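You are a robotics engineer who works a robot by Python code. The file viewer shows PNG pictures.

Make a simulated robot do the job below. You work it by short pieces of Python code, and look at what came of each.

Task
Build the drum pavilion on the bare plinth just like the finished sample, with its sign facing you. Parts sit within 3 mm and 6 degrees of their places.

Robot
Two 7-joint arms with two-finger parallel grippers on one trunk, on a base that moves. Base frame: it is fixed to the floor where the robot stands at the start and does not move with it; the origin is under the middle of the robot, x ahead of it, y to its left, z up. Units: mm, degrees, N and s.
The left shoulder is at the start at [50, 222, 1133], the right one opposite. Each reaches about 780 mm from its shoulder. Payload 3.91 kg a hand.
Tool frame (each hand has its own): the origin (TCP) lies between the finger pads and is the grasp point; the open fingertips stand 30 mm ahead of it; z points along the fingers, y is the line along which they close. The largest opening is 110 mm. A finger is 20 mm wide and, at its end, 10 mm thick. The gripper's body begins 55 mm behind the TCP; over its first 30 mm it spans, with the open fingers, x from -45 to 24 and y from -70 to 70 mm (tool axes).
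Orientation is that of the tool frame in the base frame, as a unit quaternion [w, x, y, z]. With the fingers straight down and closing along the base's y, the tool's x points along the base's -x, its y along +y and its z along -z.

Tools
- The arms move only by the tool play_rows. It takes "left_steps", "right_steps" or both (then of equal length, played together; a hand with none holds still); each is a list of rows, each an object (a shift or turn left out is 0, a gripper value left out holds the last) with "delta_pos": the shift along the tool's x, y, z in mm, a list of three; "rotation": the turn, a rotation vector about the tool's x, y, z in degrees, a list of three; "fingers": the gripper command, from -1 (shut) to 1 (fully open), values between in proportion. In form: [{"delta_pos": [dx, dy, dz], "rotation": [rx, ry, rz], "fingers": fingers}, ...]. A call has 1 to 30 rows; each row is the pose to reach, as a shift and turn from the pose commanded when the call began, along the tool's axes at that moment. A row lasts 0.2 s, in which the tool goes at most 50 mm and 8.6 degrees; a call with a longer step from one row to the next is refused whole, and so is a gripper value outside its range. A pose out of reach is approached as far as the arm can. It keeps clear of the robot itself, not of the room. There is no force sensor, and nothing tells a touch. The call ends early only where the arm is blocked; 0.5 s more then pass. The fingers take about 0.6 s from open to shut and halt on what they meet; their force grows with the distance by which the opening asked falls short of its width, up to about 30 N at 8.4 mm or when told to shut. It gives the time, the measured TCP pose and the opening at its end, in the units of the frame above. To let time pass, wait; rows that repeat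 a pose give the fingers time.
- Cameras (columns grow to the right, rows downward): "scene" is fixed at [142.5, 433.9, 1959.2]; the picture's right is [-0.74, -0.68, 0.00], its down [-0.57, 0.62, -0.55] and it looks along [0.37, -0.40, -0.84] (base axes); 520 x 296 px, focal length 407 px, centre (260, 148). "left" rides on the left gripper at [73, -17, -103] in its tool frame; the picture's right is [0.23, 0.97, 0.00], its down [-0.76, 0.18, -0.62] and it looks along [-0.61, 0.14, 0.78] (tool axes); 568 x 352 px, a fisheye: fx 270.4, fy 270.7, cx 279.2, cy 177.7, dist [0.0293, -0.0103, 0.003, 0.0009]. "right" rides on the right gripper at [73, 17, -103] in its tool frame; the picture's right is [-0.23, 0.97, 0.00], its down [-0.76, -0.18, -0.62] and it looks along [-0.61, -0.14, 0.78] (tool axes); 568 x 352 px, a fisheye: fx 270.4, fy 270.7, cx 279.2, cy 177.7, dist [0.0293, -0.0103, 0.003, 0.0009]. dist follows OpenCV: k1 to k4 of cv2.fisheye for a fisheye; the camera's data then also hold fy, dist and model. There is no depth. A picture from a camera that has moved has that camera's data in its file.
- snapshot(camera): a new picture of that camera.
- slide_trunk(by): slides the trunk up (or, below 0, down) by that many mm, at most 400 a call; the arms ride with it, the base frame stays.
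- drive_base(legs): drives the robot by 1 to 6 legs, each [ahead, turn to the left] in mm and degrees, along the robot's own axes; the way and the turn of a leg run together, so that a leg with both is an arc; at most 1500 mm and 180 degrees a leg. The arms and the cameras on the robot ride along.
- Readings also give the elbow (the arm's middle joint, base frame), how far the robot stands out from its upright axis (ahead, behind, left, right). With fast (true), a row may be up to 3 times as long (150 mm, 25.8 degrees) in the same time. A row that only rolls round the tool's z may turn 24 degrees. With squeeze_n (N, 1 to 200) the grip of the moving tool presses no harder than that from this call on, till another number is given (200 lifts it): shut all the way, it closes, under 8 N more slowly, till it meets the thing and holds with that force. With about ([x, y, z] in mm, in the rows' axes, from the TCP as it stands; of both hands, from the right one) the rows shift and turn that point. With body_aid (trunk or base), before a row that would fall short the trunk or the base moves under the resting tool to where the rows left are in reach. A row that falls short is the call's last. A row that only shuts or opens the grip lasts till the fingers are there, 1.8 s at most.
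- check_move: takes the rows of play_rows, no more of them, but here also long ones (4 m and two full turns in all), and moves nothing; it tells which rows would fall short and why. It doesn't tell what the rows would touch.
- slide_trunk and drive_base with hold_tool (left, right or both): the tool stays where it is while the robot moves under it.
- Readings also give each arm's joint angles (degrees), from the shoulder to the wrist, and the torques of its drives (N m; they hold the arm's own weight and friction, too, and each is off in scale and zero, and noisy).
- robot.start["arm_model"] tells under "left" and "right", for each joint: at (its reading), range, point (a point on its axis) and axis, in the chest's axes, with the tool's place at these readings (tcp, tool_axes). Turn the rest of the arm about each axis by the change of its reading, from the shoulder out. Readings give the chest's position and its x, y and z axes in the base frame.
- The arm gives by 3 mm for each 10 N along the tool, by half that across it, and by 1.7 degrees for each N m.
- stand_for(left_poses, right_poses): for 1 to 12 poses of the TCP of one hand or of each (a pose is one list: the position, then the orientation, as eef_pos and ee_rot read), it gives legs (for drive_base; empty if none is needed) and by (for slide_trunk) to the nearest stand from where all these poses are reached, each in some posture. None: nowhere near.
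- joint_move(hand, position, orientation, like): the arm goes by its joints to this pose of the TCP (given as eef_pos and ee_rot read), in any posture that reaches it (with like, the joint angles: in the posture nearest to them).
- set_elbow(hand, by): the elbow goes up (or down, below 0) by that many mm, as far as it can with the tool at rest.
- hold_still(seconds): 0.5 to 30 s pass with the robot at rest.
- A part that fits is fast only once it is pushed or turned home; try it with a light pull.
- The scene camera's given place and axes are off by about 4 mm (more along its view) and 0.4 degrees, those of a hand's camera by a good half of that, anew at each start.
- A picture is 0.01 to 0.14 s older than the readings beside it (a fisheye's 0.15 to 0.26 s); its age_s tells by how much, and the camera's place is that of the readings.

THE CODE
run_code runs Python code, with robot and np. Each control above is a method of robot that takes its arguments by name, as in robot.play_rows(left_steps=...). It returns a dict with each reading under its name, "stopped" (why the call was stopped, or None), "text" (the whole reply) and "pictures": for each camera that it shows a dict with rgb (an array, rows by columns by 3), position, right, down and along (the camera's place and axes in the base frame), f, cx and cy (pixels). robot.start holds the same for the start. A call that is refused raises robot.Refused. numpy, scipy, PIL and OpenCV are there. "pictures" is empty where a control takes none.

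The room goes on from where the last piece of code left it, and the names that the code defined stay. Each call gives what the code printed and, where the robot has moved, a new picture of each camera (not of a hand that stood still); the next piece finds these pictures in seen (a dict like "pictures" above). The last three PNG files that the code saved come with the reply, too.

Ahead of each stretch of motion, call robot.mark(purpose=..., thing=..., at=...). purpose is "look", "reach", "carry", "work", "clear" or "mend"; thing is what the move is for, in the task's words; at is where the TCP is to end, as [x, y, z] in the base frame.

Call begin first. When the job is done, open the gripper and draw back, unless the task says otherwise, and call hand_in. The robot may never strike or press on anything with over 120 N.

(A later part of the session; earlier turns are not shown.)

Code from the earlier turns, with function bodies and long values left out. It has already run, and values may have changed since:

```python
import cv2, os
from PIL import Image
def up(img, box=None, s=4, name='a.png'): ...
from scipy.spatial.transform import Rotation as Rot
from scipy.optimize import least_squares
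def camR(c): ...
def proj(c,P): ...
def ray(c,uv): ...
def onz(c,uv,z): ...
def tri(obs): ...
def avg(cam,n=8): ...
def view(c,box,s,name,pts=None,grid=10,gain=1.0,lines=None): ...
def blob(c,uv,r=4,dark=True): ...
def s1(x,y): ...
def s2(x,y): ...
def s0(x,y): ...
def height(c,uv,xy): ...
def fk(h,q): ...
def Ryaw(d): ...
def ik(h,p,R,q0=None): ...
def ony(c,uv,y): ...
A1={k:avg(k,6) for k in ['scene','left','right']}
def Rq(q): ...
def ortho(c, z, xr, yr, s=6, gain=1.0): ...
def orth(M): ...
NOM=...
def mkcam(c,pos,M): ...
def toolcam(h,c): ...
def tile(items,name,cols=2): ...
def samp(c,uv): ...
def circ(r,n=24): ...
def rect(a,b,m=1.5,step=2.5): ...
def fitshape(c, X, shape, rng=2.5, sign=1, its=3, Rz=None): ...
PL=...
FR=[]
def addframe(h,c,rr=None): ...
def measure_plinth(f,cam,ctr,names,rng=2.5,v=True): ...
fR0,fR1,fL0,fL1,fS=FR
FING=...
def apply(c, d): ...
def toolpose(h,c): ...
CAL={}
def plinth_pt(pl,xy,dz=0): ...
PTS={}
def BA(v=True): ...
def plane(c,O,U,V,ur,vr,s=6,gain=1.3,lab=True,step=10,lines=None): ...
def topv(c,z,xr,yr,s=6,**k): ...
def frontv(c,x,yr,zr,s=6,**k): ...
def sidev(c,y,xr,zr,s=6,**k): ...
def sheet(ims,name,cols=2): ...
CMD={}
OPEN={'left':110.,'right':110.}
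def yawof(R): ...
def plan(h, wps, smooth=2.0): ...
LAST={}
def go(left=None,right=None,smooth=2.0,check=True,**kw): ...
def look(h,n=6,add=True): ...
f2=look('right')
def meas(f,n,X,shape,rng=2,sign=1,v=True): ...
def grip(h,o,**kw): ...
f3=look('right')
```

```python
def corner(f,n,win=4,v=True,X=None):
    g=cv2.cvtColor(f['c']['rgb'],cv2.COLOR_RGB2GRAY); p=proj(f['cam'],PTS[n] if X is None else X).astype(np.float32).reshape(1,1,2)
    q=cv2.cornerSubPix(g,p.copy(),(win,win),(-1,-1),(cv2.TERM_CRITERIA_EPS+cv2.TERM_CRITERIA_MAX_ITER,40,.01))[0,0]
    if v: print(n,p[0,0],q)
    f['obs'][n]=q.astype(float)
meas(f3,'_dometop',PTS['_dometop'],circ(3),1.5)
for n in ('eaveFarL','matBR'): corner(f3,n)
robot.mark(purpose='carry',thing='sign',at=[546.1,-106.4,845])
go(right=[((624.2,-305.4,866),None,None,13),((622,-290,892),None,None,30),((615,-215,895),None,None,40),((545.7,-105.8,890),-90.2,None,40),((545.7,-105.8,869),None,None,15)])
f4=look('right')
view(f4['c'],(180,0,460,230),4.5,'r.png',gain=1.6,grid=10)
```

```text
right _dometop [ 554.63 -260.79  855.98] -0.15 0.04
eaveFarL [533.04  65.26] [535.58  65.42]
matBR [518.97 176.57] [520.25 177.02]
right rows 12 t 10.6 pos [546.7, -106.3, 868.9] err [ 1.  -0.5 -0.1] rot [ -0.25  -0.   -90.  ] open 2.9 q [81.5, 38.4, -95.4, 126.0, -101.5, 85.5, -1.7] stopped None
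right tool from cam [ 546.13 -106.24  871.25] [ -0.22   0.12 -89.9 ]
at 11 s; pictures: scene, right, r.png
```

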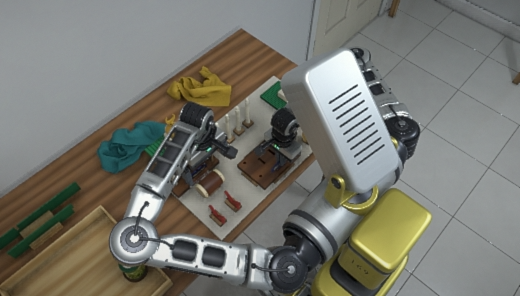

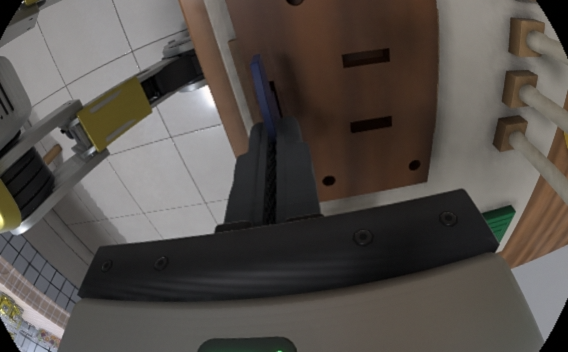

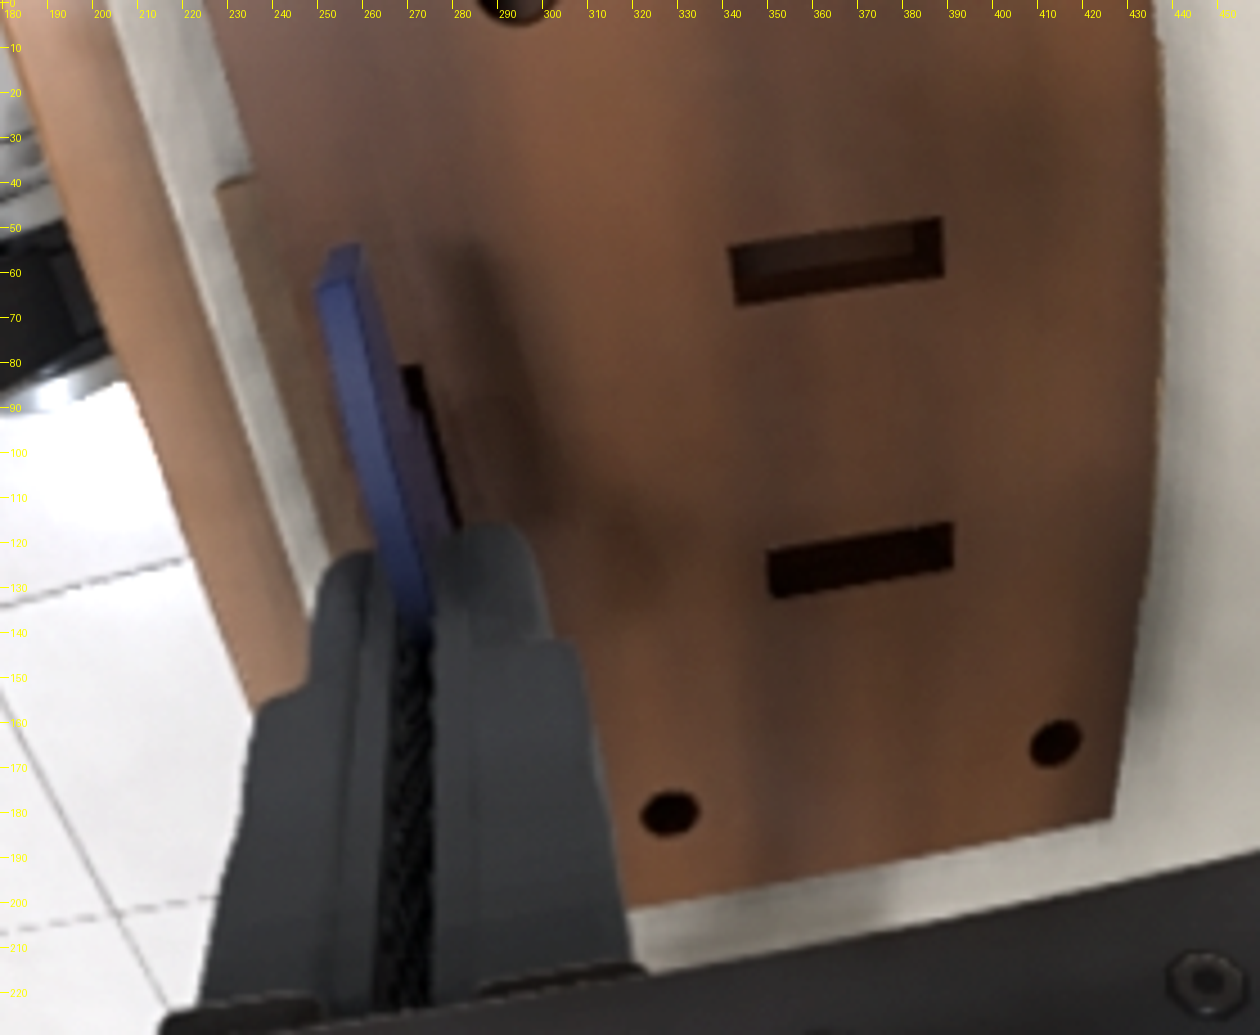

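```python
def mplinth(f,names,rng=2.0):
    pl=CAL['pl']; Rz=Rot.from_euler('z',pl[3],degrees=True).as_matrix()
    for n in names:
        X0=plinth_pt(pl,PL[n][0]); X,g,e=fitshape(f['cam'],X0,PL[n][1],rng=rng,its=4,Rz=Rz); f['obs'][n]=proj(f['cam'],X)[0]
        print(f['h'],n,(X-X0).round(2),round(g,2),round(e,2))
mplinth(f4,['sL','sR','FR','BR'])
BA()
print('tool',f3['tool'][0],yawof(f3['tool'][1]),f4['tool'][0],yawof(f4['tool'][1]))
fl=look('left',add=False); fs=look('scene',add=False)
view(fl['c'],(20,0,200,100),7,'l.png',gain=1.4)
view(fs['c'],(235,130,315,200),12,'s.png',gain=1.4)
sheet([topv(f4['cam'],z,(530,560),(-135,-55),14,gain=2.2,step=5) for z in (809.3,816,820)],'a.png',1)
```

```text
right sL [-0.3   1.05  0.  ] 0.06 0.15
right sR [-0.21  1.24  0.  ] -0.02 0.19
right FR [-0.18  1.25  0.  ] 0.1 0.14
right BR [-0.33  1.27  0.  ] 0.21 0.1
right [ 0.26 -0.02  0.35 -0.02  0.    0.03] {'matFR': (-1.0, -0.0)}
right [-0.74 -0.24 -0.52  0.03  0.01 -0.05] {'matFR': (0.6, -0.2), 'c4': (0.1, 0.5), 'c3': (0.1, 0.5), 'eaveFarL': (0.6, 0.4), 'bk2': (-0.9, 0.3), 'bk3': (0.3, 0.4), 'bk4': (0.1, 0.6)}
left [-0.27  0.59  0.09 -0.03  0.01 -0.03] {}
left [ 0.35 -0.3   0.12  0.01 -0.    0.01] {'c4': (0.1, -0.6), 'c3': (0.1, -0.5), 'eaveFarL': (-0.5, 0.1)}
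scene [ 0. -0. -0. -0.  0. -0.] {'matBR': (-0.1, 0.4), '_dometop': (0.8, -0.7)}
right [-0.57 -0.38  0.02  0.01 -0.02  0.02] {}
right [-0.41 -0.49  1.05  0.01 -0.02 -0.02] {}
right [ 0.47  0.24  0.31 -0.02  0.01  0.02] {}
fing left [[-0.0, 0.1], [-0.0, -0.5], [-0.1, 0.1], [-0.0, 0.1]]
fing right [[-0.1, -0.3], [-0.1, 0.1], [-0.2, -0.2], [0.1, 0.4]]
left [ 3.07  0.42  0.56 -0.33  0.05 -0.27] sd [0.29 0.44 0.8  0.12 0.08 0.07]
right [ 1.25 -1.13  1.78 -0.32  0.04  0.24] sd [0.31 0.39 0.72 0.08 0.08 0.07]
scene [ 0.86 -0.21 -4.02 -0.14  0.08 -0.26] sd [2.73 2.69 3.3  0.11 0.12 0.15]
plinth [ 608.35 -106.49  808.58   -0.2 ] [0.29 0.34 0.84 0.08] finger [ 9.77  1.35 29.82] cost 57.46700044129787 262
_dometop [ 555.14 -260.93  855.49]
_roofhole [ 723.42 -340.47  846.01]
bk1 [ 700.94 -317.64  845.08]
bk2 [ 744.99 -315.73  847.64]
bk3 [ 747.4  -364.64  844.72]
bk4 [ 699.6  -361.42  847.89]
c3 [ 755.59 -124.56  927.3 ]
c4 [ 755.3  -170.39  927.09]
eaveFarL [ 806.88 -287.86  802.98]
malhead [ 554.37 -376.98  862.11]
matBR [ 844.76 -407.43  788.16]
matFL [516.23 193.74 786.64]
matFR [ 514.28 -405.63  786.6 ]
tool [ 624.98 -306.23  840.66] [ -0.15   0.1  -89.98] [ 546.52 -106.76  871.18] [ -0.23   0.09 -89.91]
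left tool from cam [ 609.04  131.27 1062.44] [ 0.02 -0.03  0.03]
at 11 s; pictures: l.png, s.png, a.png
```

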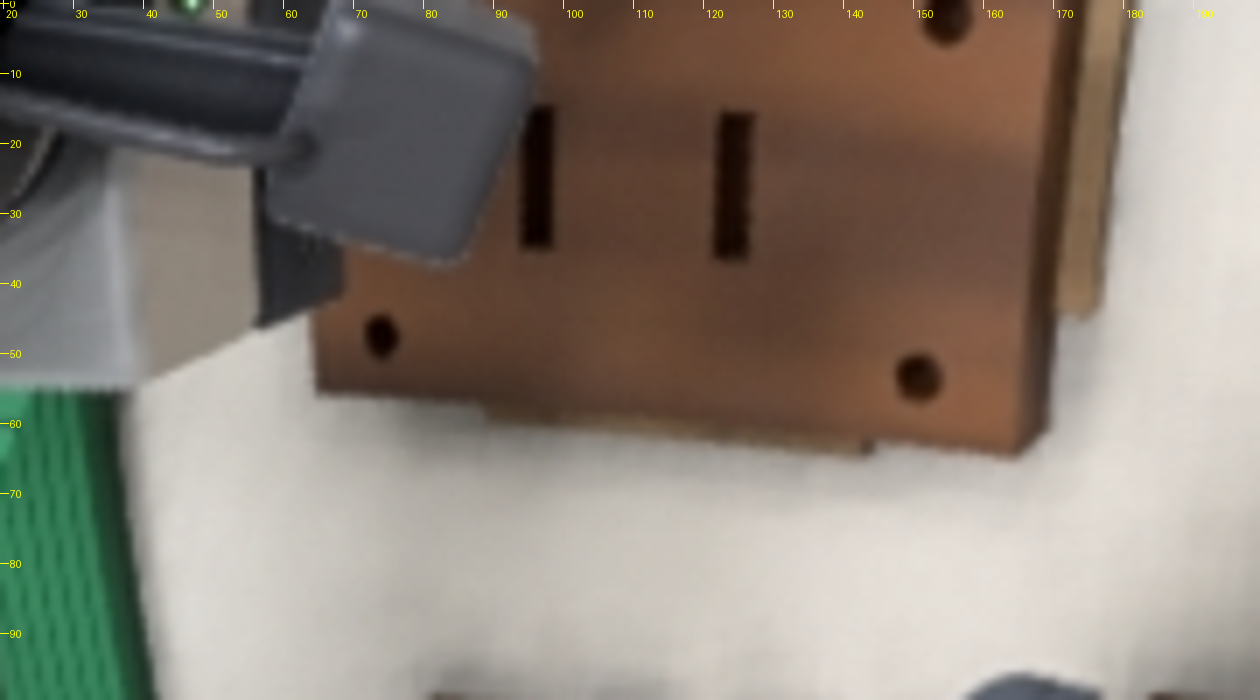

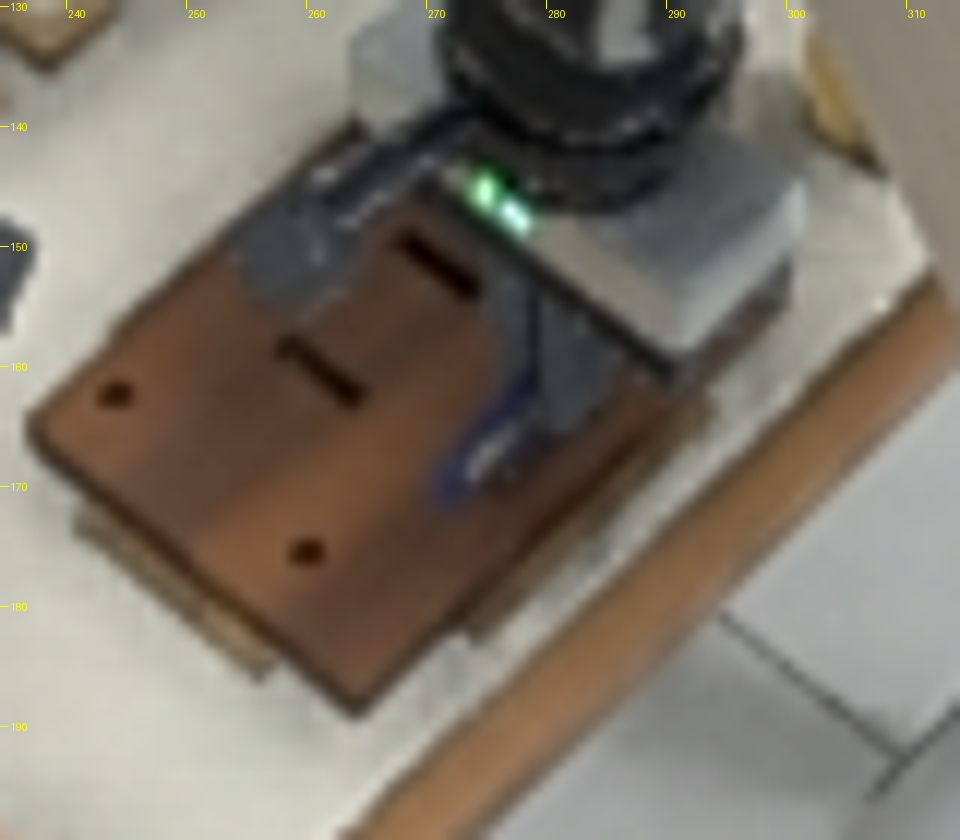

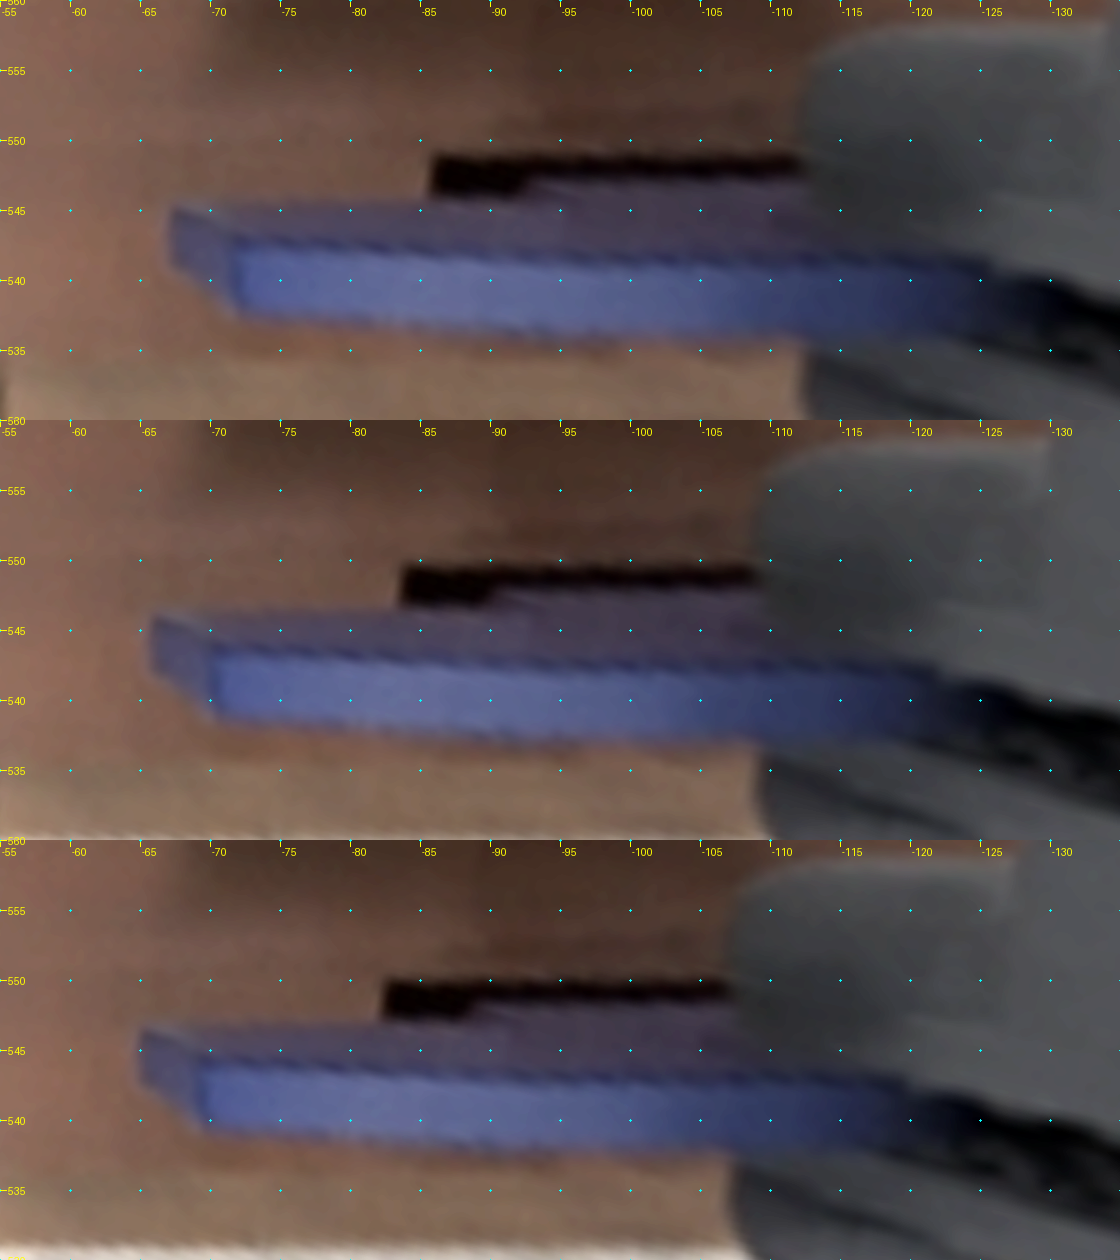

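```python
s=robot.snapshot(camera='right'); print(s['text']); print(LAST['r']['text'])
print(s['pictures']['right']['position'],f4['c']['position'])
```

```text
taken
time_s: 10.6
left_eef_pos: [608.7, 131.7, 1062.0]
left_ee_rot: [0.001, 0.0, 1.0, 0.0]
left_opening: 110.2
left_joint angles: [114.7, 39.7, -94.5, 110.7, -68.4, 93.9, -109.0]
left_joint torques: [11.38, -0.94, 5.37, -1.17, 0.04, -0.12, 0.02]
left_elbow: [495.8, 395.9, 1225.4]
right_eef_pos: [546.7, -106.3, 868.9]
right_ee_rot: [0.0, 0.707, 0.707, -0.002]
right_opening: 2.9
right_joint angles: [81.5, 38.4, -95.4, 126.0, -101.5, 85.5, -1.7]
right_joint torques: [10.32, -0.12, 4.32, 0.64, -0.07, -0.07, 0.01]
right_elbow: [520.6, -392.2, 1086.9]
right joints allow a turn about the tool's z of: [180.0, -170.0]
trunk travel left (down, up): [-370.0, 113.0]
robot x, y, heading: [226.4, 3.2, -0.2]
stands out: [427.0, 293.0, 457.0, 452.0]
chest position: [226.6, 0.4, 1125.9]
chest axes: [[1.0, -0.0014, -0.0001], [0.0014, 1.0, 0.0], [0.0001, 0.0, 1.0]]
[563.5 -32.9 974.1] [563.5 -32.9 974.1]
at 11 s; pictures: none, as the robot has not moved
```

```python
def fkw(h,rr):
    C=np.array(rr['chest axes']).T; p,R,_=fk(h,rr[h+'_joint angles']); return np.array(rr['chest position'])+C@p, C@R
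for f in FR:
    if f['h']!='scene':
        h=f['h']; p,R=fkw(h,f['rr']); print(h,'eef',f['rr'][h+'_eef_pos'],'fk',p,yawof(R),'cam',toolpose(h,f['c'])[0],yawof(toolpose(h,f['c'])[1]),'BA',f['tool'][0], f['rr']['chest position'][2], f['rr']['trunk travel left (down, up)'])
import json,glob
fs_=sorted(glob.glob('pics/*_right.json'))[-14:]
for p in fs_: print(p,open(p).read()[:200].replace('\n',' '))
```

```text
right eef [359.9, -183.0, 1108.4] fk [ 359.47 -183.03 1109.49] [ 0.02 -0.06  0.02] cam [ 359.62 -183.26 1109.09] [ 0.03 -0.    0.07] BA [ 359.91 -183.06 1108.83] 1132.8 [-375.0, 107.0]
right eef [585.2, -184.6, 1109.7] fk [ 585.31 -183.93 1110.14] [ 0.02 -0.03 -0.06] cam [ 585.89 -183.11 1109.3 ] [ 0.08 -0.02 -0.11] BA [ 585.18 -183.69 1109.52] 1133.6 [-375.0, 107.0]
left eef [382.3, 131.8, 1061.3] fk [ 381.72  132.26 1061.1 ] [-0.03  0.02  0.16] cam [ 381.49  132.52 1060.91] [-0.01 -0.01  0.11] BA [ 382.11  132.39 1061.25] 1132.8 [-375.0, 107.0]
left eef [608.2, 131.7, 1061.7] fk [ 607.98  131.32 1061.75] [-0.03  0.04  0.08] cam [ 608.48  131.15 1062.19] [ 0.03  0.01 -0.  ] BA [ 608.23  131.44 1061.9 ] 1133.6 [-375.0, 107.0]
right eef [624.5, -307.0, 871.8] fk [ 625.79 -307.19  871.75] [ -0.09  -0.04 -89.96] cam [ 625.99 -307.4   871.67] [ -0.12   0.08 -89.82] BA [ 625.45 -306.97  871.41] 1127.6 [-375.0, 107.0]
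right eef [624.6, -306.0, 840.0] fk [ 625.61 -306.58  840.75] [ -0.16   0.02 -89.98] cam [ 625.47 -306.09  841.8 ] [ -0.15   0.07 -89.98] BA [ 624.98 -306.23  840.66] 1127.6 [-370.0, 113.0]
right eef [546.7, -106.3, 868.9] fk [ 545.96 -105.94  870.28] [ -0.28   0.04 -90.  ] cam [ 546.13 -106.24  871.25] [ -0.22   0.12 -89.9 ] BA [ 546.52 -106.76  871.18] 1125.9 [-370.0, 113.0]
pics/057_right.json {"position": [642.8, -232.8, 944.7], "right": [0.9738, -0.2273, -0.0022], "down": [-0.1762, -0.761, 0.6244], "along": [-0.1436, -0.6077, -0.7811], "f": 270.4, "cx": 279.2, "cy": 177.7, "fy": 270.7, "d
pics/058_right.json {"position": [642.8, -232.8, 944.7], "right": [0.9738, -0.2273, -0.0022], "down": [-0.1762, -0.761, 0.6244], "along": [-0.1436, -0.6077, -0.7811], "f": 270.4, "cx": 279.2, "cy": 177.7, "fy": 270.7, "d
pics/059_right.json {"position": [642.8, -232.8, 944.7], "right": [0.9738, -0.2273, -0.0022], "down": [-0.1762, -0.761, 0.6244], "along": [-0.1436, -0.6077, -0.7811], "f": 270.4, "cx": 279.2, "cy": 177.7, "fy": 270.7, "d
pics/060_right.json {"position": [642.8, -232.8, 944.7], "right": [0.9738, -0.2273, -0.0022], "down": [-0.1762, -0.761, 0.6244], "along": [-0.1436, -0.6077, -0.7811], "f": 270.4, "cx": 279.2, "cy": 177.7, "fy": 270.7, "d
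pics/061_right.json {"position": [642.8, -232.8, 944.7], "right": [0.9738, -0.2273, -0.0022], "down": [-0.1762, -0.761, 0.6244], "along": [-0.1436, -0.6077, -0.7811], "f": 270.4, "cx": 279.2, "cy": 177.7, "fy": 270.7, "d
pics/062_right.json {"position": [642.8, -232.8, 944.7], "right": [0.9738, -0.2273, -0.0022], "down": [-0.1762, -0.761, 0.6244], "along": [-0.1436, -0.6077, -0.7811], "f": 270.4, "cx": 279.2, "cy": 177.7, "fy": 270.7, "d
pics/065_right.json {"position": [563.5, -32.9, 974.1], "right": [0.9741, -0.226, -0.0035], "down": [-0.1743, -0.761, 0.6248], "along": [-0.1438, -0.6081, -0.7807], "f": 270.4, "cx": 279.2, "cy": 177.7, "fy": 270.7, "dis
pics/066_right.json {"position": [563.5, -32.9, 974.1], "right": [0.9741, -0.226, -0.0035], "down": [-0.1743, -0.761, 0.6248], "along": [-0.1438, -0.6081, -0.7807], "f": 270.4, "cx": 279.2, "cy": 177.7, "fy": 270.7, "dis
pics/067_right.json {"position": [563.5, -32.9, 974.1], "right": [0.9741, -0.226, -0.0035], "down": [-0.1743, -0.761, 0.6248], "along": [-0.1438, -0.6081, -0.7807], "f": 270.4, "cx": 279.2, "cy": 177.7, "fy": 270.7, "dis
pics/068_right.json {"position": [563.5, -32.9, 974.1], "right": [0.9741, -0.226, -0.0035], "down": [-0.1743, -0.761, 0.6248], "along": [-0.1438, -0.6081, -0.7807], "f": 270.4, "cx": 279.2, "cy": 177.7, "fy": 270.7, "dis
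pics/069_right.json {"position": [563.5, -32.9, 974.1], "right": [0.9741, -0.226, -0.0035], "down": [-0.1743, -0.761, 0.6248], "along": [-0.1438, -0.6081, -0.7807], "f": 270.4, "cx": 279.2, "cy": 177.7, "fy": 270.7, "dis
pics/070_right.json {"position": [563.5, -32.9, 974.1], "right": [0.9741, -0.226, -0.0035], "down": [-0.1743, -0.761, 0.6248], "along": [-0.1438, -0.6081, -0.7807], "f": 270.4, "cx": 279.2, "cy": 177.7, "fy": 270.7, "dis
pics/071_right.json {"position": [563.5, -32.9, 974.1], "right": [0.9741, -0.226, -0.0035], "down": [-0.1743, -0.761, 0.6248], "along": [-0.1438, -0.6081, -0.7807], "f": 270.4, "cx": 279.2, "cy": 177.7, "fy": 270.7, "dis
pics/084_right.json {"position": [563.5, -32.9, 974.1], "right": [0.9741, -0.226, -0.0035], "down": [-0.1743, -0.761, 0.6248], "along": [-0.1438, -0.6081, -0.7807], "f": 270.4, "cx": 279.2, "cy": 177.7, "fy": 270.7, "dis
at 11 s; pictures: none, as the robot has not moved
```

```python
def est(h,c=None,rr=None):
    rr=rr or LAST['r']; c=c or robot.snapshot(camera=h)['pictures'][h]
    p1,R1=toolpose(h,c); p2,R2=fkw(h,rr); p=(p1+p2+np.array(rr[h+'_eef_pos']))/3
    R=Rot.from_matrix([R1,R2,Rq(rr[h+'_ee_rot'])]).mean(weights=[2,1,1]).as_matrix(); return p,R
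def look(h,n=6,add=True):
    c=avg(h,n); f=dict(h=h,c=c,obs={},rr=None)
    if h!='scene':
        p,R=est(h,c); t,Mn=NOM[h]; f['c']=c=mkcam(c,p+R@t,Mn@R.T); f['tool']=(p,R); f['avg']=True; f['cmd']=CMD[h][0].copy()
        print(h,'tool',p,yawof(R),'minus cmd',p-CMD[h][0],'torq',LAST['r'][h+'_joint torques'])
    f['cam']=apply(c,CAL[h])
    if add: FR.append(f)
    return f
for f in FR:
    if f['h']!='scene' and f['rr'] is not None:
        h=f['h']; p,R=est(h,f['c'],f['rr']); t,Mn=NOM[h]; f['c']=mkcam(f['c'],p+R@t,Mn@R.T); f['rr']=None; f['d']=np.zeros(6)
go(right=[((545.7,-105.7,856),None,None,5)],smooth=1.5)
f5=look('right',add=False)
view(f5['c'],(220,30,330,150),9,'r.png',gain=1.8,grid=10)
```

```text
right rows 5 t 11.8 pos [547.0, -106.6, 858.7] err [ 1.3 -0.9  2.7] rot [ -0.13  -0.   -90.  ] open 2.9 q [80.2, 38.2, -96.4, 125.1, -103.4, 84.4, -2.2] stopped None
right tool [ 546.95 -106.18  858.92] [ -0.14   0.07 -89.98] minus cmd [ 1.25 -0.48  2.92] torq [8.56, 0.32, 3.25, 1.0, 0.01, -0.37, 0.08]
at 12 s; pictures: scene, right, r.png
```

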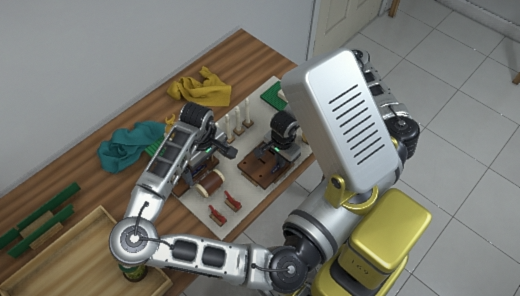

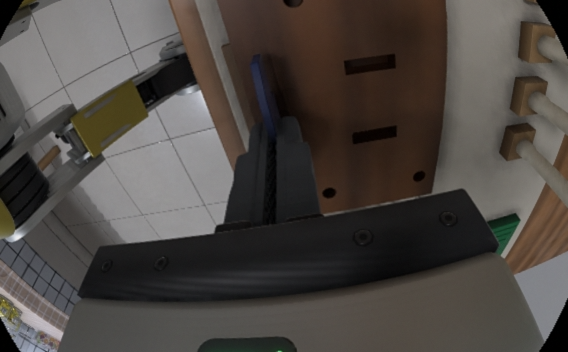

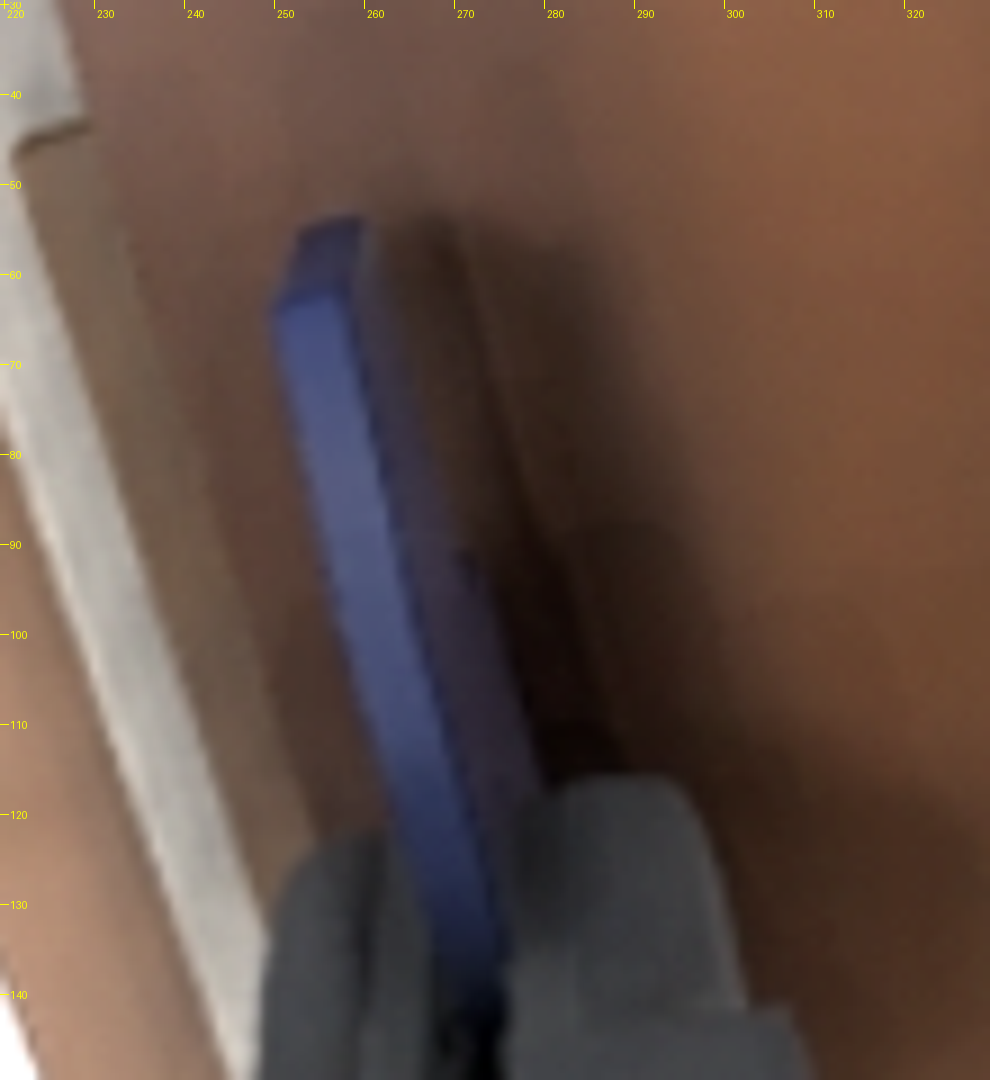

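```python
FR.append(f5); mplinth(f5,['sL','sR','FR','BR'])
BA(False)
print('tool',f4['tool'][0],f5['tool'][0], 'slot',plinth_pt(CAL['pl'],(-62,0)),f5['cam']['position'])
z=CAL['pl'][2]; sc=plinth_pt(CAL['pl'],(-62,0))
box=[(sc[1]+20.5,sc[0]+2.3),(sc[1]-20.5,sc[0]+2.3),(sc[1]-20.5,sc[0]-2.3),(sc[1]+20.5,sc[0]-2.3),(sc[1]+20.5,sc[0]+2.3)]
sheet([topv(f4['cam'],z,(535,557),(-120,-58),20,gain=2.5,step=5,lines=[box]),topv(f5['cam'],z,(535,557),(-120,-58),20,gain=4,step=5),topv(f5['cam'],z,(535,557),(-120,-58),20,gain=4,step=5,lines=[box])],'a.png',1)
```

```text
right sL [-0.69  0.    0.  ] 0.14 0.1
right sR [-0.73 -0.49  0.  ] 0.13 0.12
right FR [-1.23 -0.93  0.  ] 0.22 0.14
right BR [-0.41 -1.08  0.  ] 0.24 0.16
left [ 3.14  0.5   0.4  -0.3   0.03 -0.27] sd [0.3  0.45 0.81 0.12 0.08 0.07]
right [ 1.16 -1.02  1.75 -0.27  0.08  0.2 ] sd [0.3  0.4  0.73 0.09 0.08 0.07]
scene [ 0.94 -0.26 -3.73 -0.14  0.09 -0.29] sd [2.73 2.69 3.29 0.11 0.12 0.15]
plinth [ 607.91 -106.44  809.15   -0.2 ] [0.3  0.36 0.83 0.09] finger [ 9.78  1.4  29.85] cost 42.28951015675221 255
tool [ 546.13 -106.84  871.44] [ 547.58 -106.61  858.13] slot [ 545.91 -106.23  809.15] [565.91 -33.88 959.04]
at 12 s; pictures: a.png
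```

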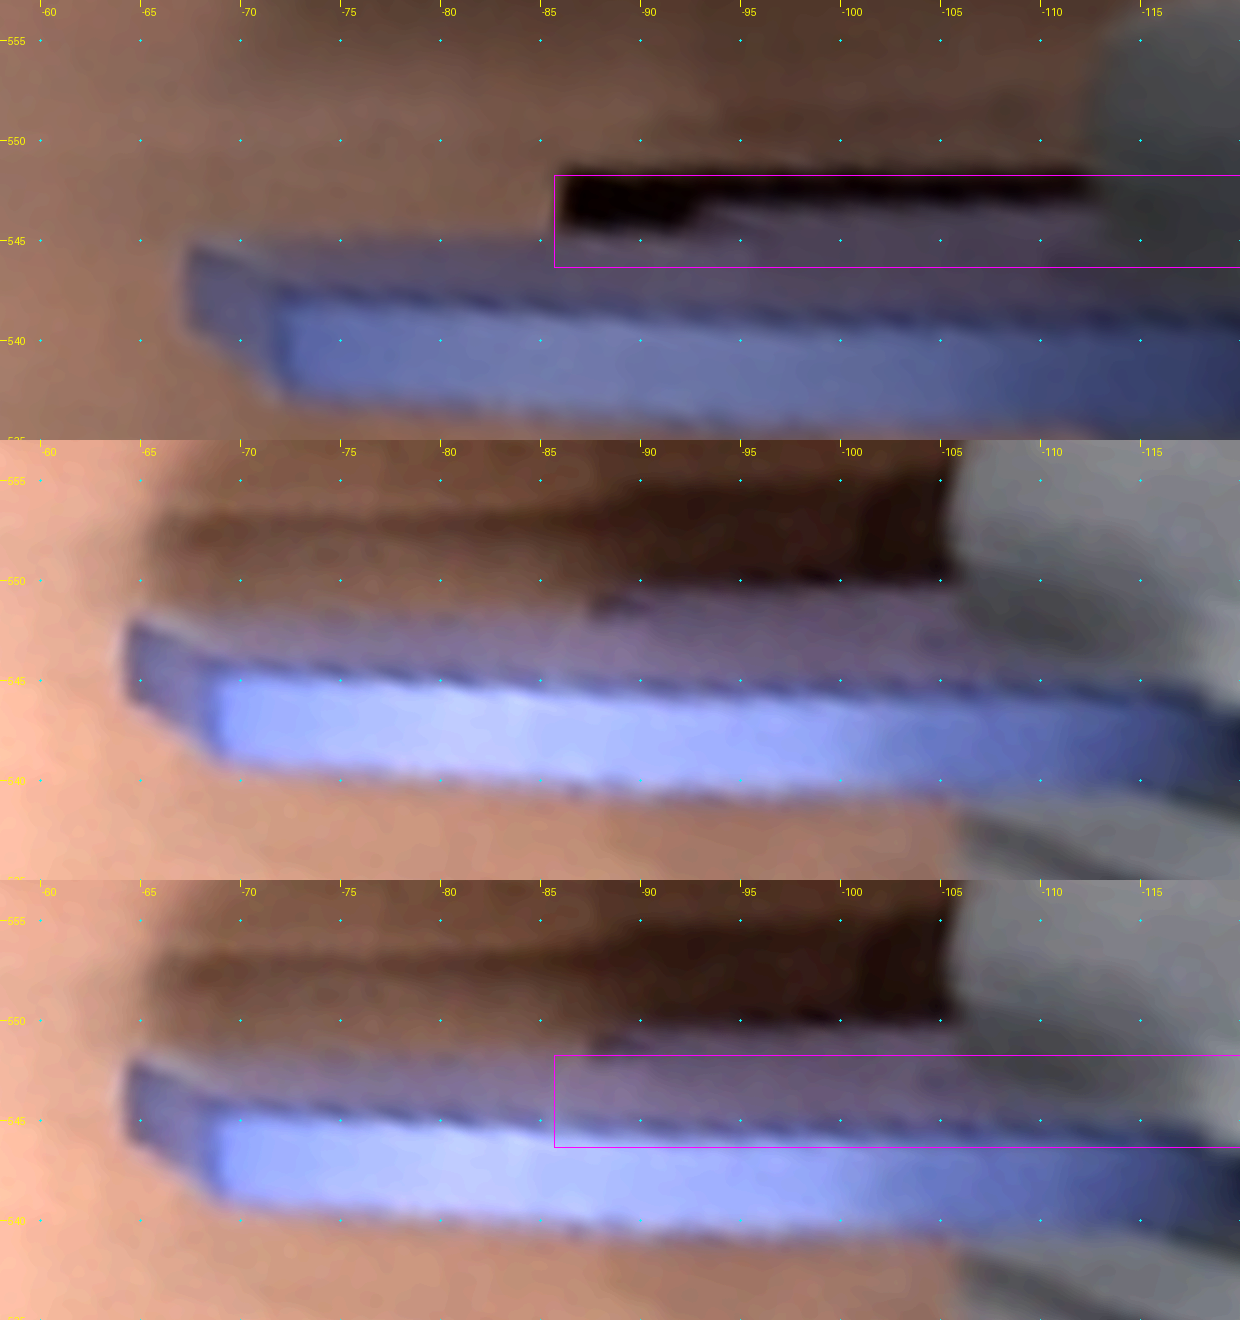

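```python
go(right=[((544.0,-105.9,858.5),None,None,3),((544.0,-105.9,853),None,None,3)],smooth=1)
f6=look('right'); mplinth(f6,['sL','sR','FR','BR']); BA(False); print(f6['tool'][0])
sheet([topv(f6['cam'],CAL['pl'][2],(535,557),(-120,-58),20,gain=4,step=5,lines=[box])],'a.png',1)
```

```text
right rows 4 t 13.5 pos [543.1, -106.3, 852.9] err [-0.9 -0.4 -0.1] rot [  0.13  -0.13 -90.16] open 2.9 q [79.5, 38.3, -96.9, 125.7, -104.6, 84.1, -1.4] stopped None
right tool [ 543.69 -106.4   853.56] [  0.03  -0.06 -90.06] minus cmd [-0.31 -0.5   0.56] torq [9.68, -0.46, 3.88, 1.65, 0.41, 0.12, 0.09]
right sL [-1.42  0.09  0.  ] 0.12 0.11
right sR [-1.25 -0.18  0.  ] 0.08 0.17
right FR [-1.5  -0.43  0.  ] 0.18 0.13
right BR [-1.04 -0.31  0.  ] 0.26 0.1
left [ 3.15  0.58  0.25 -0.27  0.03 -0.28] sd [0.3  0.45 0.8  0.12 0.08 0.07]
right [ 1.18 -0.96  1.66 -0.25  0.08  0.19] sd [0.29 0.39 0.71 0.08 0.08 0.07]
scene [ 0.98 -0.27 -3.64 -0.14  0.09 -0.31] sd [2.74 2.69 3.28 0.11 0.12 0.15]
plinth [ 607.63 -106.35  809.42   -0.17] [0.28 0.35 0.8  0.08] finger [ 9.79  1.46 29.88] cost 46.95419229331234 269
[ 544.86 -106.61  853.19]
at 13 s; pictures: scene, right, a.png
```

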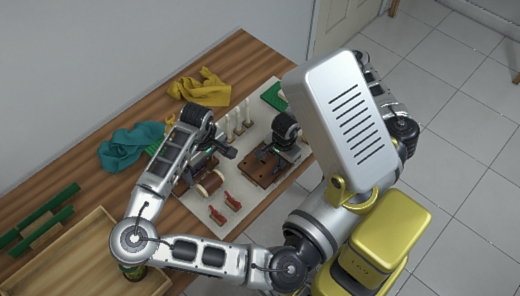

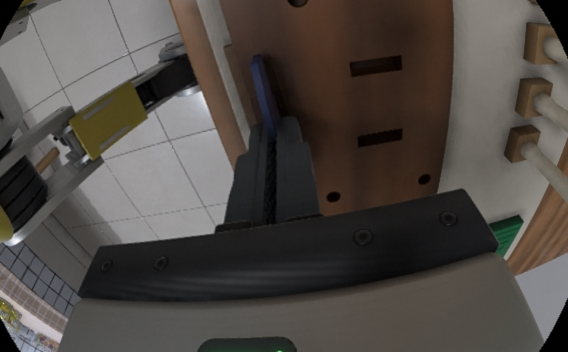

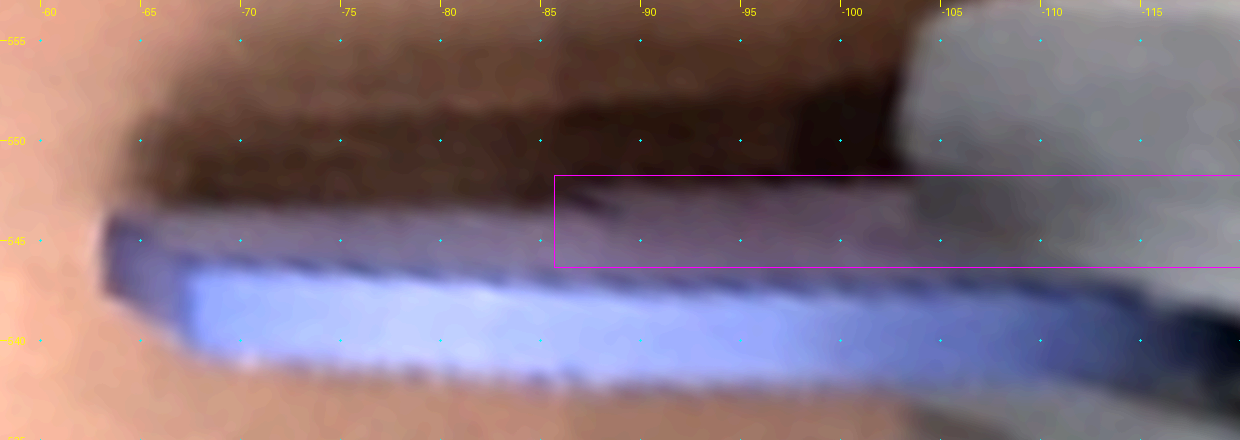

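```python
robot.mark(purpose='work',thing='sign',at=[545.3,-106.3,844])
go(right=[((544.4,-105.9,841),None,None,4)],smooth=1)
f7=look('right'); mplinth(f7,['sL','sR','FR','BR']); BA(False); print(f7['tool'][0])
sheet([topv(f7['cam'],CAL['pl'][2],(535,557),(-120,-58),20,gain=4,step=5,lines=[box])],'a.png',1)
```

```text
right rows 5 t 14.6 pos [544.1, -106.2, 845.8] err [-0.3 -0.3  4.8] rot [  0.51  -0.13 -90.08] open 2.9 q [78.5, 38.4, -97.4, 125.4, -106.1, 83.3, -1.5] stopped None
right tool [ 543.55 -106.05  846.27] [  0.43  -0.09 -90.02] minus cmd [-0.85 -0.15  5.27] torq [5.83, 0.53, 1.24, 0.21, 0.22, -0.25, -0.06]
right sL [-1.1   0.52  0.  ] 0.07 0.1
right sR [-1.08  0.37  0.  ] 0.07 0.14
right FR [-1.13  0.38  0.  ] 0.15 0.11
right BR [-0.89  0.45  0.  ] 0.17 0.1
left [ 3.14  0.62  0.17 -0.26  0.04 -0.28] sd [0.3  0.44 0.79 0.12 0.08 0.07]
right [ 1.21 -0.93  1.63 -0.24  0.08  0.19] sd [0.29 0.39 0.7  0.08 0.08 0.07]
scene [ 0.99 -0.25 -3.66 -0.15  0.09 -0.32] sd [2.74 2.69 3.28 0.11 0.12 0.15]
plinth [ 607.46 -106.24  809.5    -0.16] [0.27 0.34 0.78 0.08] finger [ 9.79  1.49 29.89] cost 50.10536939421577 283
[ 544.44 -106.48  846.2 ]
at 15 s; pictures: scene, right, a.png
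```

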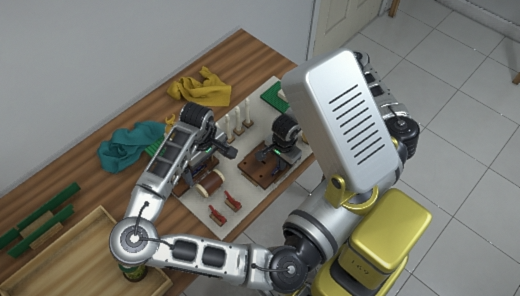

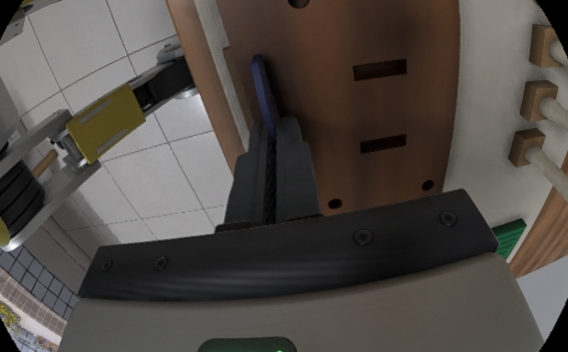

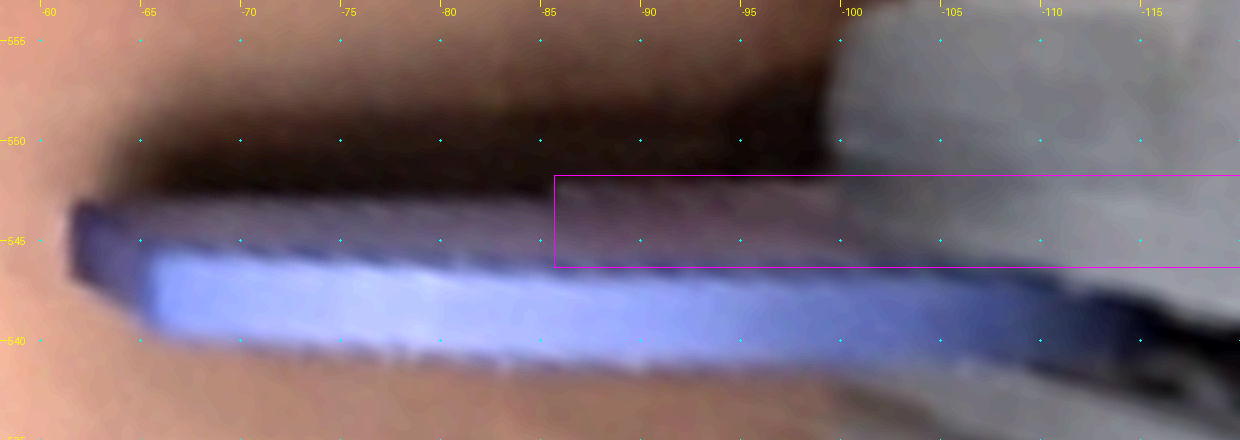

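```python
go(right=[((544.7,-105.9,849.5),None,None,4)],smooth=1)
f8=look('right'); mplinth(f8,['sL','sR','FR','BR']); BA(False); print(f8['tool'][0])
```

```text
right rows 4 t 15.7 pos [544.3, -106.2, 849.6] err [-0.4 -0.3  0.1] rot [ -0.13  -0.   -90.  ] open 2.9 q [79.0, 38.2, -97.1, 125.4, -105.2, 83.9, -1.5] stopped None
right tool [ 544.03 -106.41  850.17] [ -0.11   0.   -90.04] minus cmd [-0.67 -0.51  0.67] torq [10.49, 0.49, 4.33, 1.51, 0.14, 0.05, 0.05]
right sL [ 0.05 -0.79  0.  ] 0.19 0.06
right sR [ 0.06 -1.74  0.  ] 0.15 0.12
right FR [-0.61 -2.65  0.  ] 0.22 0.12
right BR [ 0.76 -2.53  0.  ] 0.27 0.12
left [ 3.16  0.65  0.06 -0.25  0.04 -0.29] sd [0.3  0.44 0.79 0.12 0.08 0.07]
right [ 1.18 -0.9   1.6  -0.23  0.09  0.19] sd [0.28 0.39 0.69 0.08 0.07 0.07]
scene [ 1.02 -0.29 -3.45 -0.15  0.09 -0.32] sd [2.74 2.69 3.28 0.11 0.12 0.15]
plinth [ 607.29 -106.17  809.86   -0.15] [0.25 0.33 0.77 0.08] finger [ 9.79  1.52 29.9 ] cost 59.70886051069041 297
[ 544.53 -106.33  848.17]
at 16 s; pictures: scene, right
```

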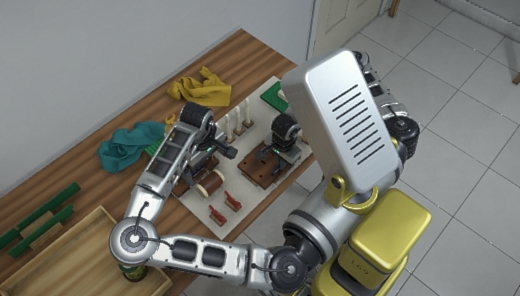

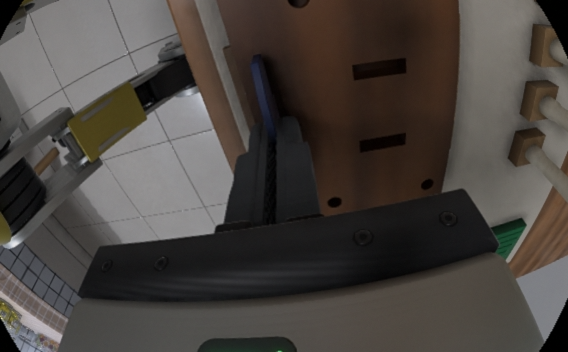

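```python
import time
def pnp(c,names,h):
    # tool pose from the plinth features of one picture (rotation kept)
    f=dict(h=h,c=c,obs={},cam=apply(c,CAL[h])); pl=CAL['pl']
    for n in names:
        X,g,e=fitshape(f['cam'],plinth_pt(pl,PL[n][0]),PL[n][1],rng=2,its=4); f['obs'][n]=proj(f['cam'],X)[0]
    P=[plinth_pt(pl,PL[n][0]) for n in names]; uv=np.array([f['obs'][n] for n in names])
    s=least_squares(lambda d:(proj(mkcam(f['cam'],f['cam']['position']+d,camR(f['cam'])),P)-uv).ravel(),np.zeros(3))
    return toolpose(h,c)[0]+s.x, np.abs(s.fun).max()
for i in range(3):
    c=robot.snapshot(camera='right')['pictures']['right']; print(c['age_s'],c['position'],pnp(c,['sL','sR','FR','BR'],'right')); time.sleep(.4)
fl_=sorted(glob.glob('pics/*_right.json'))[-10:]
for p in fl_:
    j=json.load(open(p)); c=dict(j); c['rgb']=np.array(Image.open(p.replace('.json','.png')).convert('RGB')); c['position']=np.array(j['position']); print(p,j.get('age_s'),pnp(c,['sL','sR','FR','BR'],'right'))
```

```text
0.177 [561.1 -34.  953.5] (array([ 544.7 , -106.49,  847.83]), np.float64(0.08640807199026312))
0.177 [561.1 -34.  953.5] (array([ 544.68, -106.48,  847.85]), np.float64(0.057077944522688995))
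0.177 [561.1 -34.  953.5] (array([ 544.67, -106.49,  847.85]), np.float64(0.062011346458405114))
pics/114_right.json 0.177 (array([ 544.69, -106.48,  847.84]), np.float64(0.08336436758145283))
pics/115_right.json 0.177 (array([ 544.69, -106.49,  847.85]), np.float64(0.05693891662301098))
pics/116_right.json 0.177 (array([ 544.68, -106.49,  847.84]), np.float64(0.07840408275012578))
pics/117_right.json 0.177 (array([ 544.68, -106.5 ,  847.83]), np.float64(0.06743841202649037))
pics/118_right.json 0.177 (array([ 544.69, -106.48,  847.87]), np.float64(0.04144580733543535))
pics/119_right.json 0.177 (array([ 544.69, -106.49,  847.84]), np.float64(0.07137805123306862))
pics/120_right.json 0.177 (array([ 544.7 , -106.48,  847.85]), np.float64(0.057515967699231396))
pics/121_right.json 0.177 (array([ 544.7 , -106.49,  847.83]), np.float64(0.08640807199026312))
pics/122_right.json 0.177 (array([ 544.68, -106.48,  847.85]), np.float64(0.057077944522688995))
pics/123_right.json 0.177 (array([ 544.67, -106.49,  847.85]), np.float64(0.062011346458405114))
at 16 s; pictures: none, as the robot has not moved
```

```python
# pictures taken right after a move lag the readings: loosen their pose priors
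for f in (f2,f4,f5,f6,f7,f8): f['loose']=2.5
import inspect
src='''
def BA(v=False):
    names=sorted({n for f in FR for n in f['obs'] if n not in PL})
    names=[n for n in names if sum(n in f['obs'] for f in FR)>1]
    X0=[PTS[n] if n in PTS else tri([(f['cam'],np.array(f['obs'][n])) for f in FR if n in f['obs']])[0] for n in names]
    FF=[f for f in FR if any(n in PL or n in names for n in f['obs'])]
    nf=len(FF); H=['left','right','scene']
    x0=np.r_[np.concatenate([CAL[h] for h in H]),CAL['pl'],CAL['fg'],np.concatenate([f.get('d',np.zeros(6)) for f in FF]),np.ravel(X0)]
    def res(x,rep=False):
        m={h:x[6*i:6*i+6] for i,h in enumerate(H)}; pl=x[18:22]; fg=x[22:25]; D=x[25:25+6*nf].reshape(-1,6); X=x[25+6*nf:].reshape(-1,3)
        out=[m['left']/[1.6,1.6,1.6,.2,.2,.2],m['right']/[1.6,1.6,1.6,.2,.2,.2],m['scene']/[3,3,6,.3,.3,.3],(fg-[10,0,30])/[.3,2,.5]]
        for f,d in zip(FF,D):
            cn=apply(f['c'],d); cam=apply(cn,m[f['h']])
            out.append(d/(np.array([.01]*6 if f['h']=='scene' else [.35,.35,.35,.05,.05,.05])*f.get('loose',1)))
            ns=[n for n in f['obs'] if n in PL or n in names]
            P=[plinth_pt(pl,PL[n][0]) if n in PL else X[names.index(n)] for n in ns]
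            e=proj(cam,P)-np.array([f['obs'][n] for n in ns]); sg=np.array([(.3 if f['h']=='scene' else .18) if n in PL else (.25 if n[0]=='_' else .5) for n in ns])
            out.append((e/sg[:,None]).ravel())
            if rep:
                f['d']=d.copy(); f['cam']=cam; f['tool']=toolpose(f['h'],cn) if f['h']!='scene' else None
                if v: print(f['h'],d.round(2),{n:tuple(a.round(1).tolist()) for n,a in zip(ns,e) if np.abs(a).max()>.45})
        for h in FING:
            cam=apply(toolcam(h,A1[h]),m[h]); e=proj(cam,[[s[0]*fg[0],s[1]*(w+fg[1]),fg[2]] for s,uv,w in FING[h]])-np.array([uv for s,uv,w in FING[h]])
            out.append(e.ravel()/.5)
        if rep:
            CAL.update(m); CAL['pl']=pl; CAL['fg']=fg; PTS.update(dict(zip(names,X)))
        return np.concatenate(out)
    s=least_squares(res,x0,loss='soft_l1',f_scale=2,x_scale='jac',max_nfev=12); res(s.x,True)
    for f in FR:
        if not any(f is g for g in FF): f['cam']=apply(f['c'],CAL[f['h']])
    print('L',CAL['left'],'R',CAL['right'],'plinth',CAL['pl'],'cost',round(s.cost,1),len(s.fun))
    if v:
        for n in names: print(n,PTS[n])
'''
exec(src)
t0=time.time(); BA(True); print(time.time()-t0)
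z=CAL['pl'][2]
sheet([topv(f['cam'],z,(705,765),(0,195),6.5,gain=1.8) for f in (fL1,fR1)]+[topv(fR1['cam'],z,(520,580),(-205,-10),6.5,gain=1.5)],'a.png',1)
```

```text
right [ 0.11  0.2  -0.05 -0.04  0.01  0.03] {'matFR': (-1.0, 0.0)}
right [ 0.04 -0.17 -0.42  0.03  0.03 -0.03] {'matFR': (0.6, -0.2), 'c4': (0.1, 0.5), 'c3': (0.1, 0.5), 'eaveFarL': (0.5, 0.5), 'bk2': (-1.0, 0.2), 'bk4': (0.1, 0.5)}
left [ 0.04  0.32  0.01 -0.04  0.01 -0.03] {}
left [ 0.14 -0.18 -0.07  0.02  0.    0.01] {'c4': (0.1, -0.6), 'c3': (0.1, -0.5), 'eaveFarL': (-0.5, 0.1)}
scene [ 0. -0. -0. -0.  0. -0.] {'_dometop': (0.7, -0.6)}
right [-0.16 -0.34  0.39  0.01 -0.02  0.04] {}
right [-0.16 -0.02  0.24 -0.   -0.02 -0.  ] {}
right [-0.35  1.47 -0.96 -0.09  0.    0.01] {}
right [ 0.41  0.04  0.78 -0.01  0.03 -0.06] {}
right [ 1.18 -0.13  0.3   0.02  0.01  0.04] {}
right [ 1.18  0.18  0.29 -0.02  0.01  0.04] {}
right [ 0.85 -1.23  1.87  0.1   0.01  0.  ] {}
L [ 3.16  0.56  0.15 -0.28  0.03 -0.28] R [ 1.18 -0.94  1.61 -0.24  0.08  0.19] plinth [ 607.59 -106.38  809.64   -0.16] cost 45.2 297
_dometop [ 555.08 -260.98  855.56]
_roofhole [ 722.63 -339.73  847.06]
bk1 [ 700.26 -316.98  846.22]
bk2 [ 744.13 -315.23  848.6 ]
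bk3 [ 746.75 -364.08  845.4 ]
bk4 [ 699.26 -361.09  848.3 ]
c3 [ 754.78 -124.27  928.01]
c4 [ 754.51 -170.04  927.83]
eaveFarL [ 806.   -287.52  803.95]
malhead [ 554.14 -376.89  862.56]
matBR [ 843.65 -406.41  789.3 ]
matFL [515.49 193.39 787.7 ]
matFR [ 513.93 -405.44  787.4 ]
3.540001630783081
at 16 s; pictures: a.png
```

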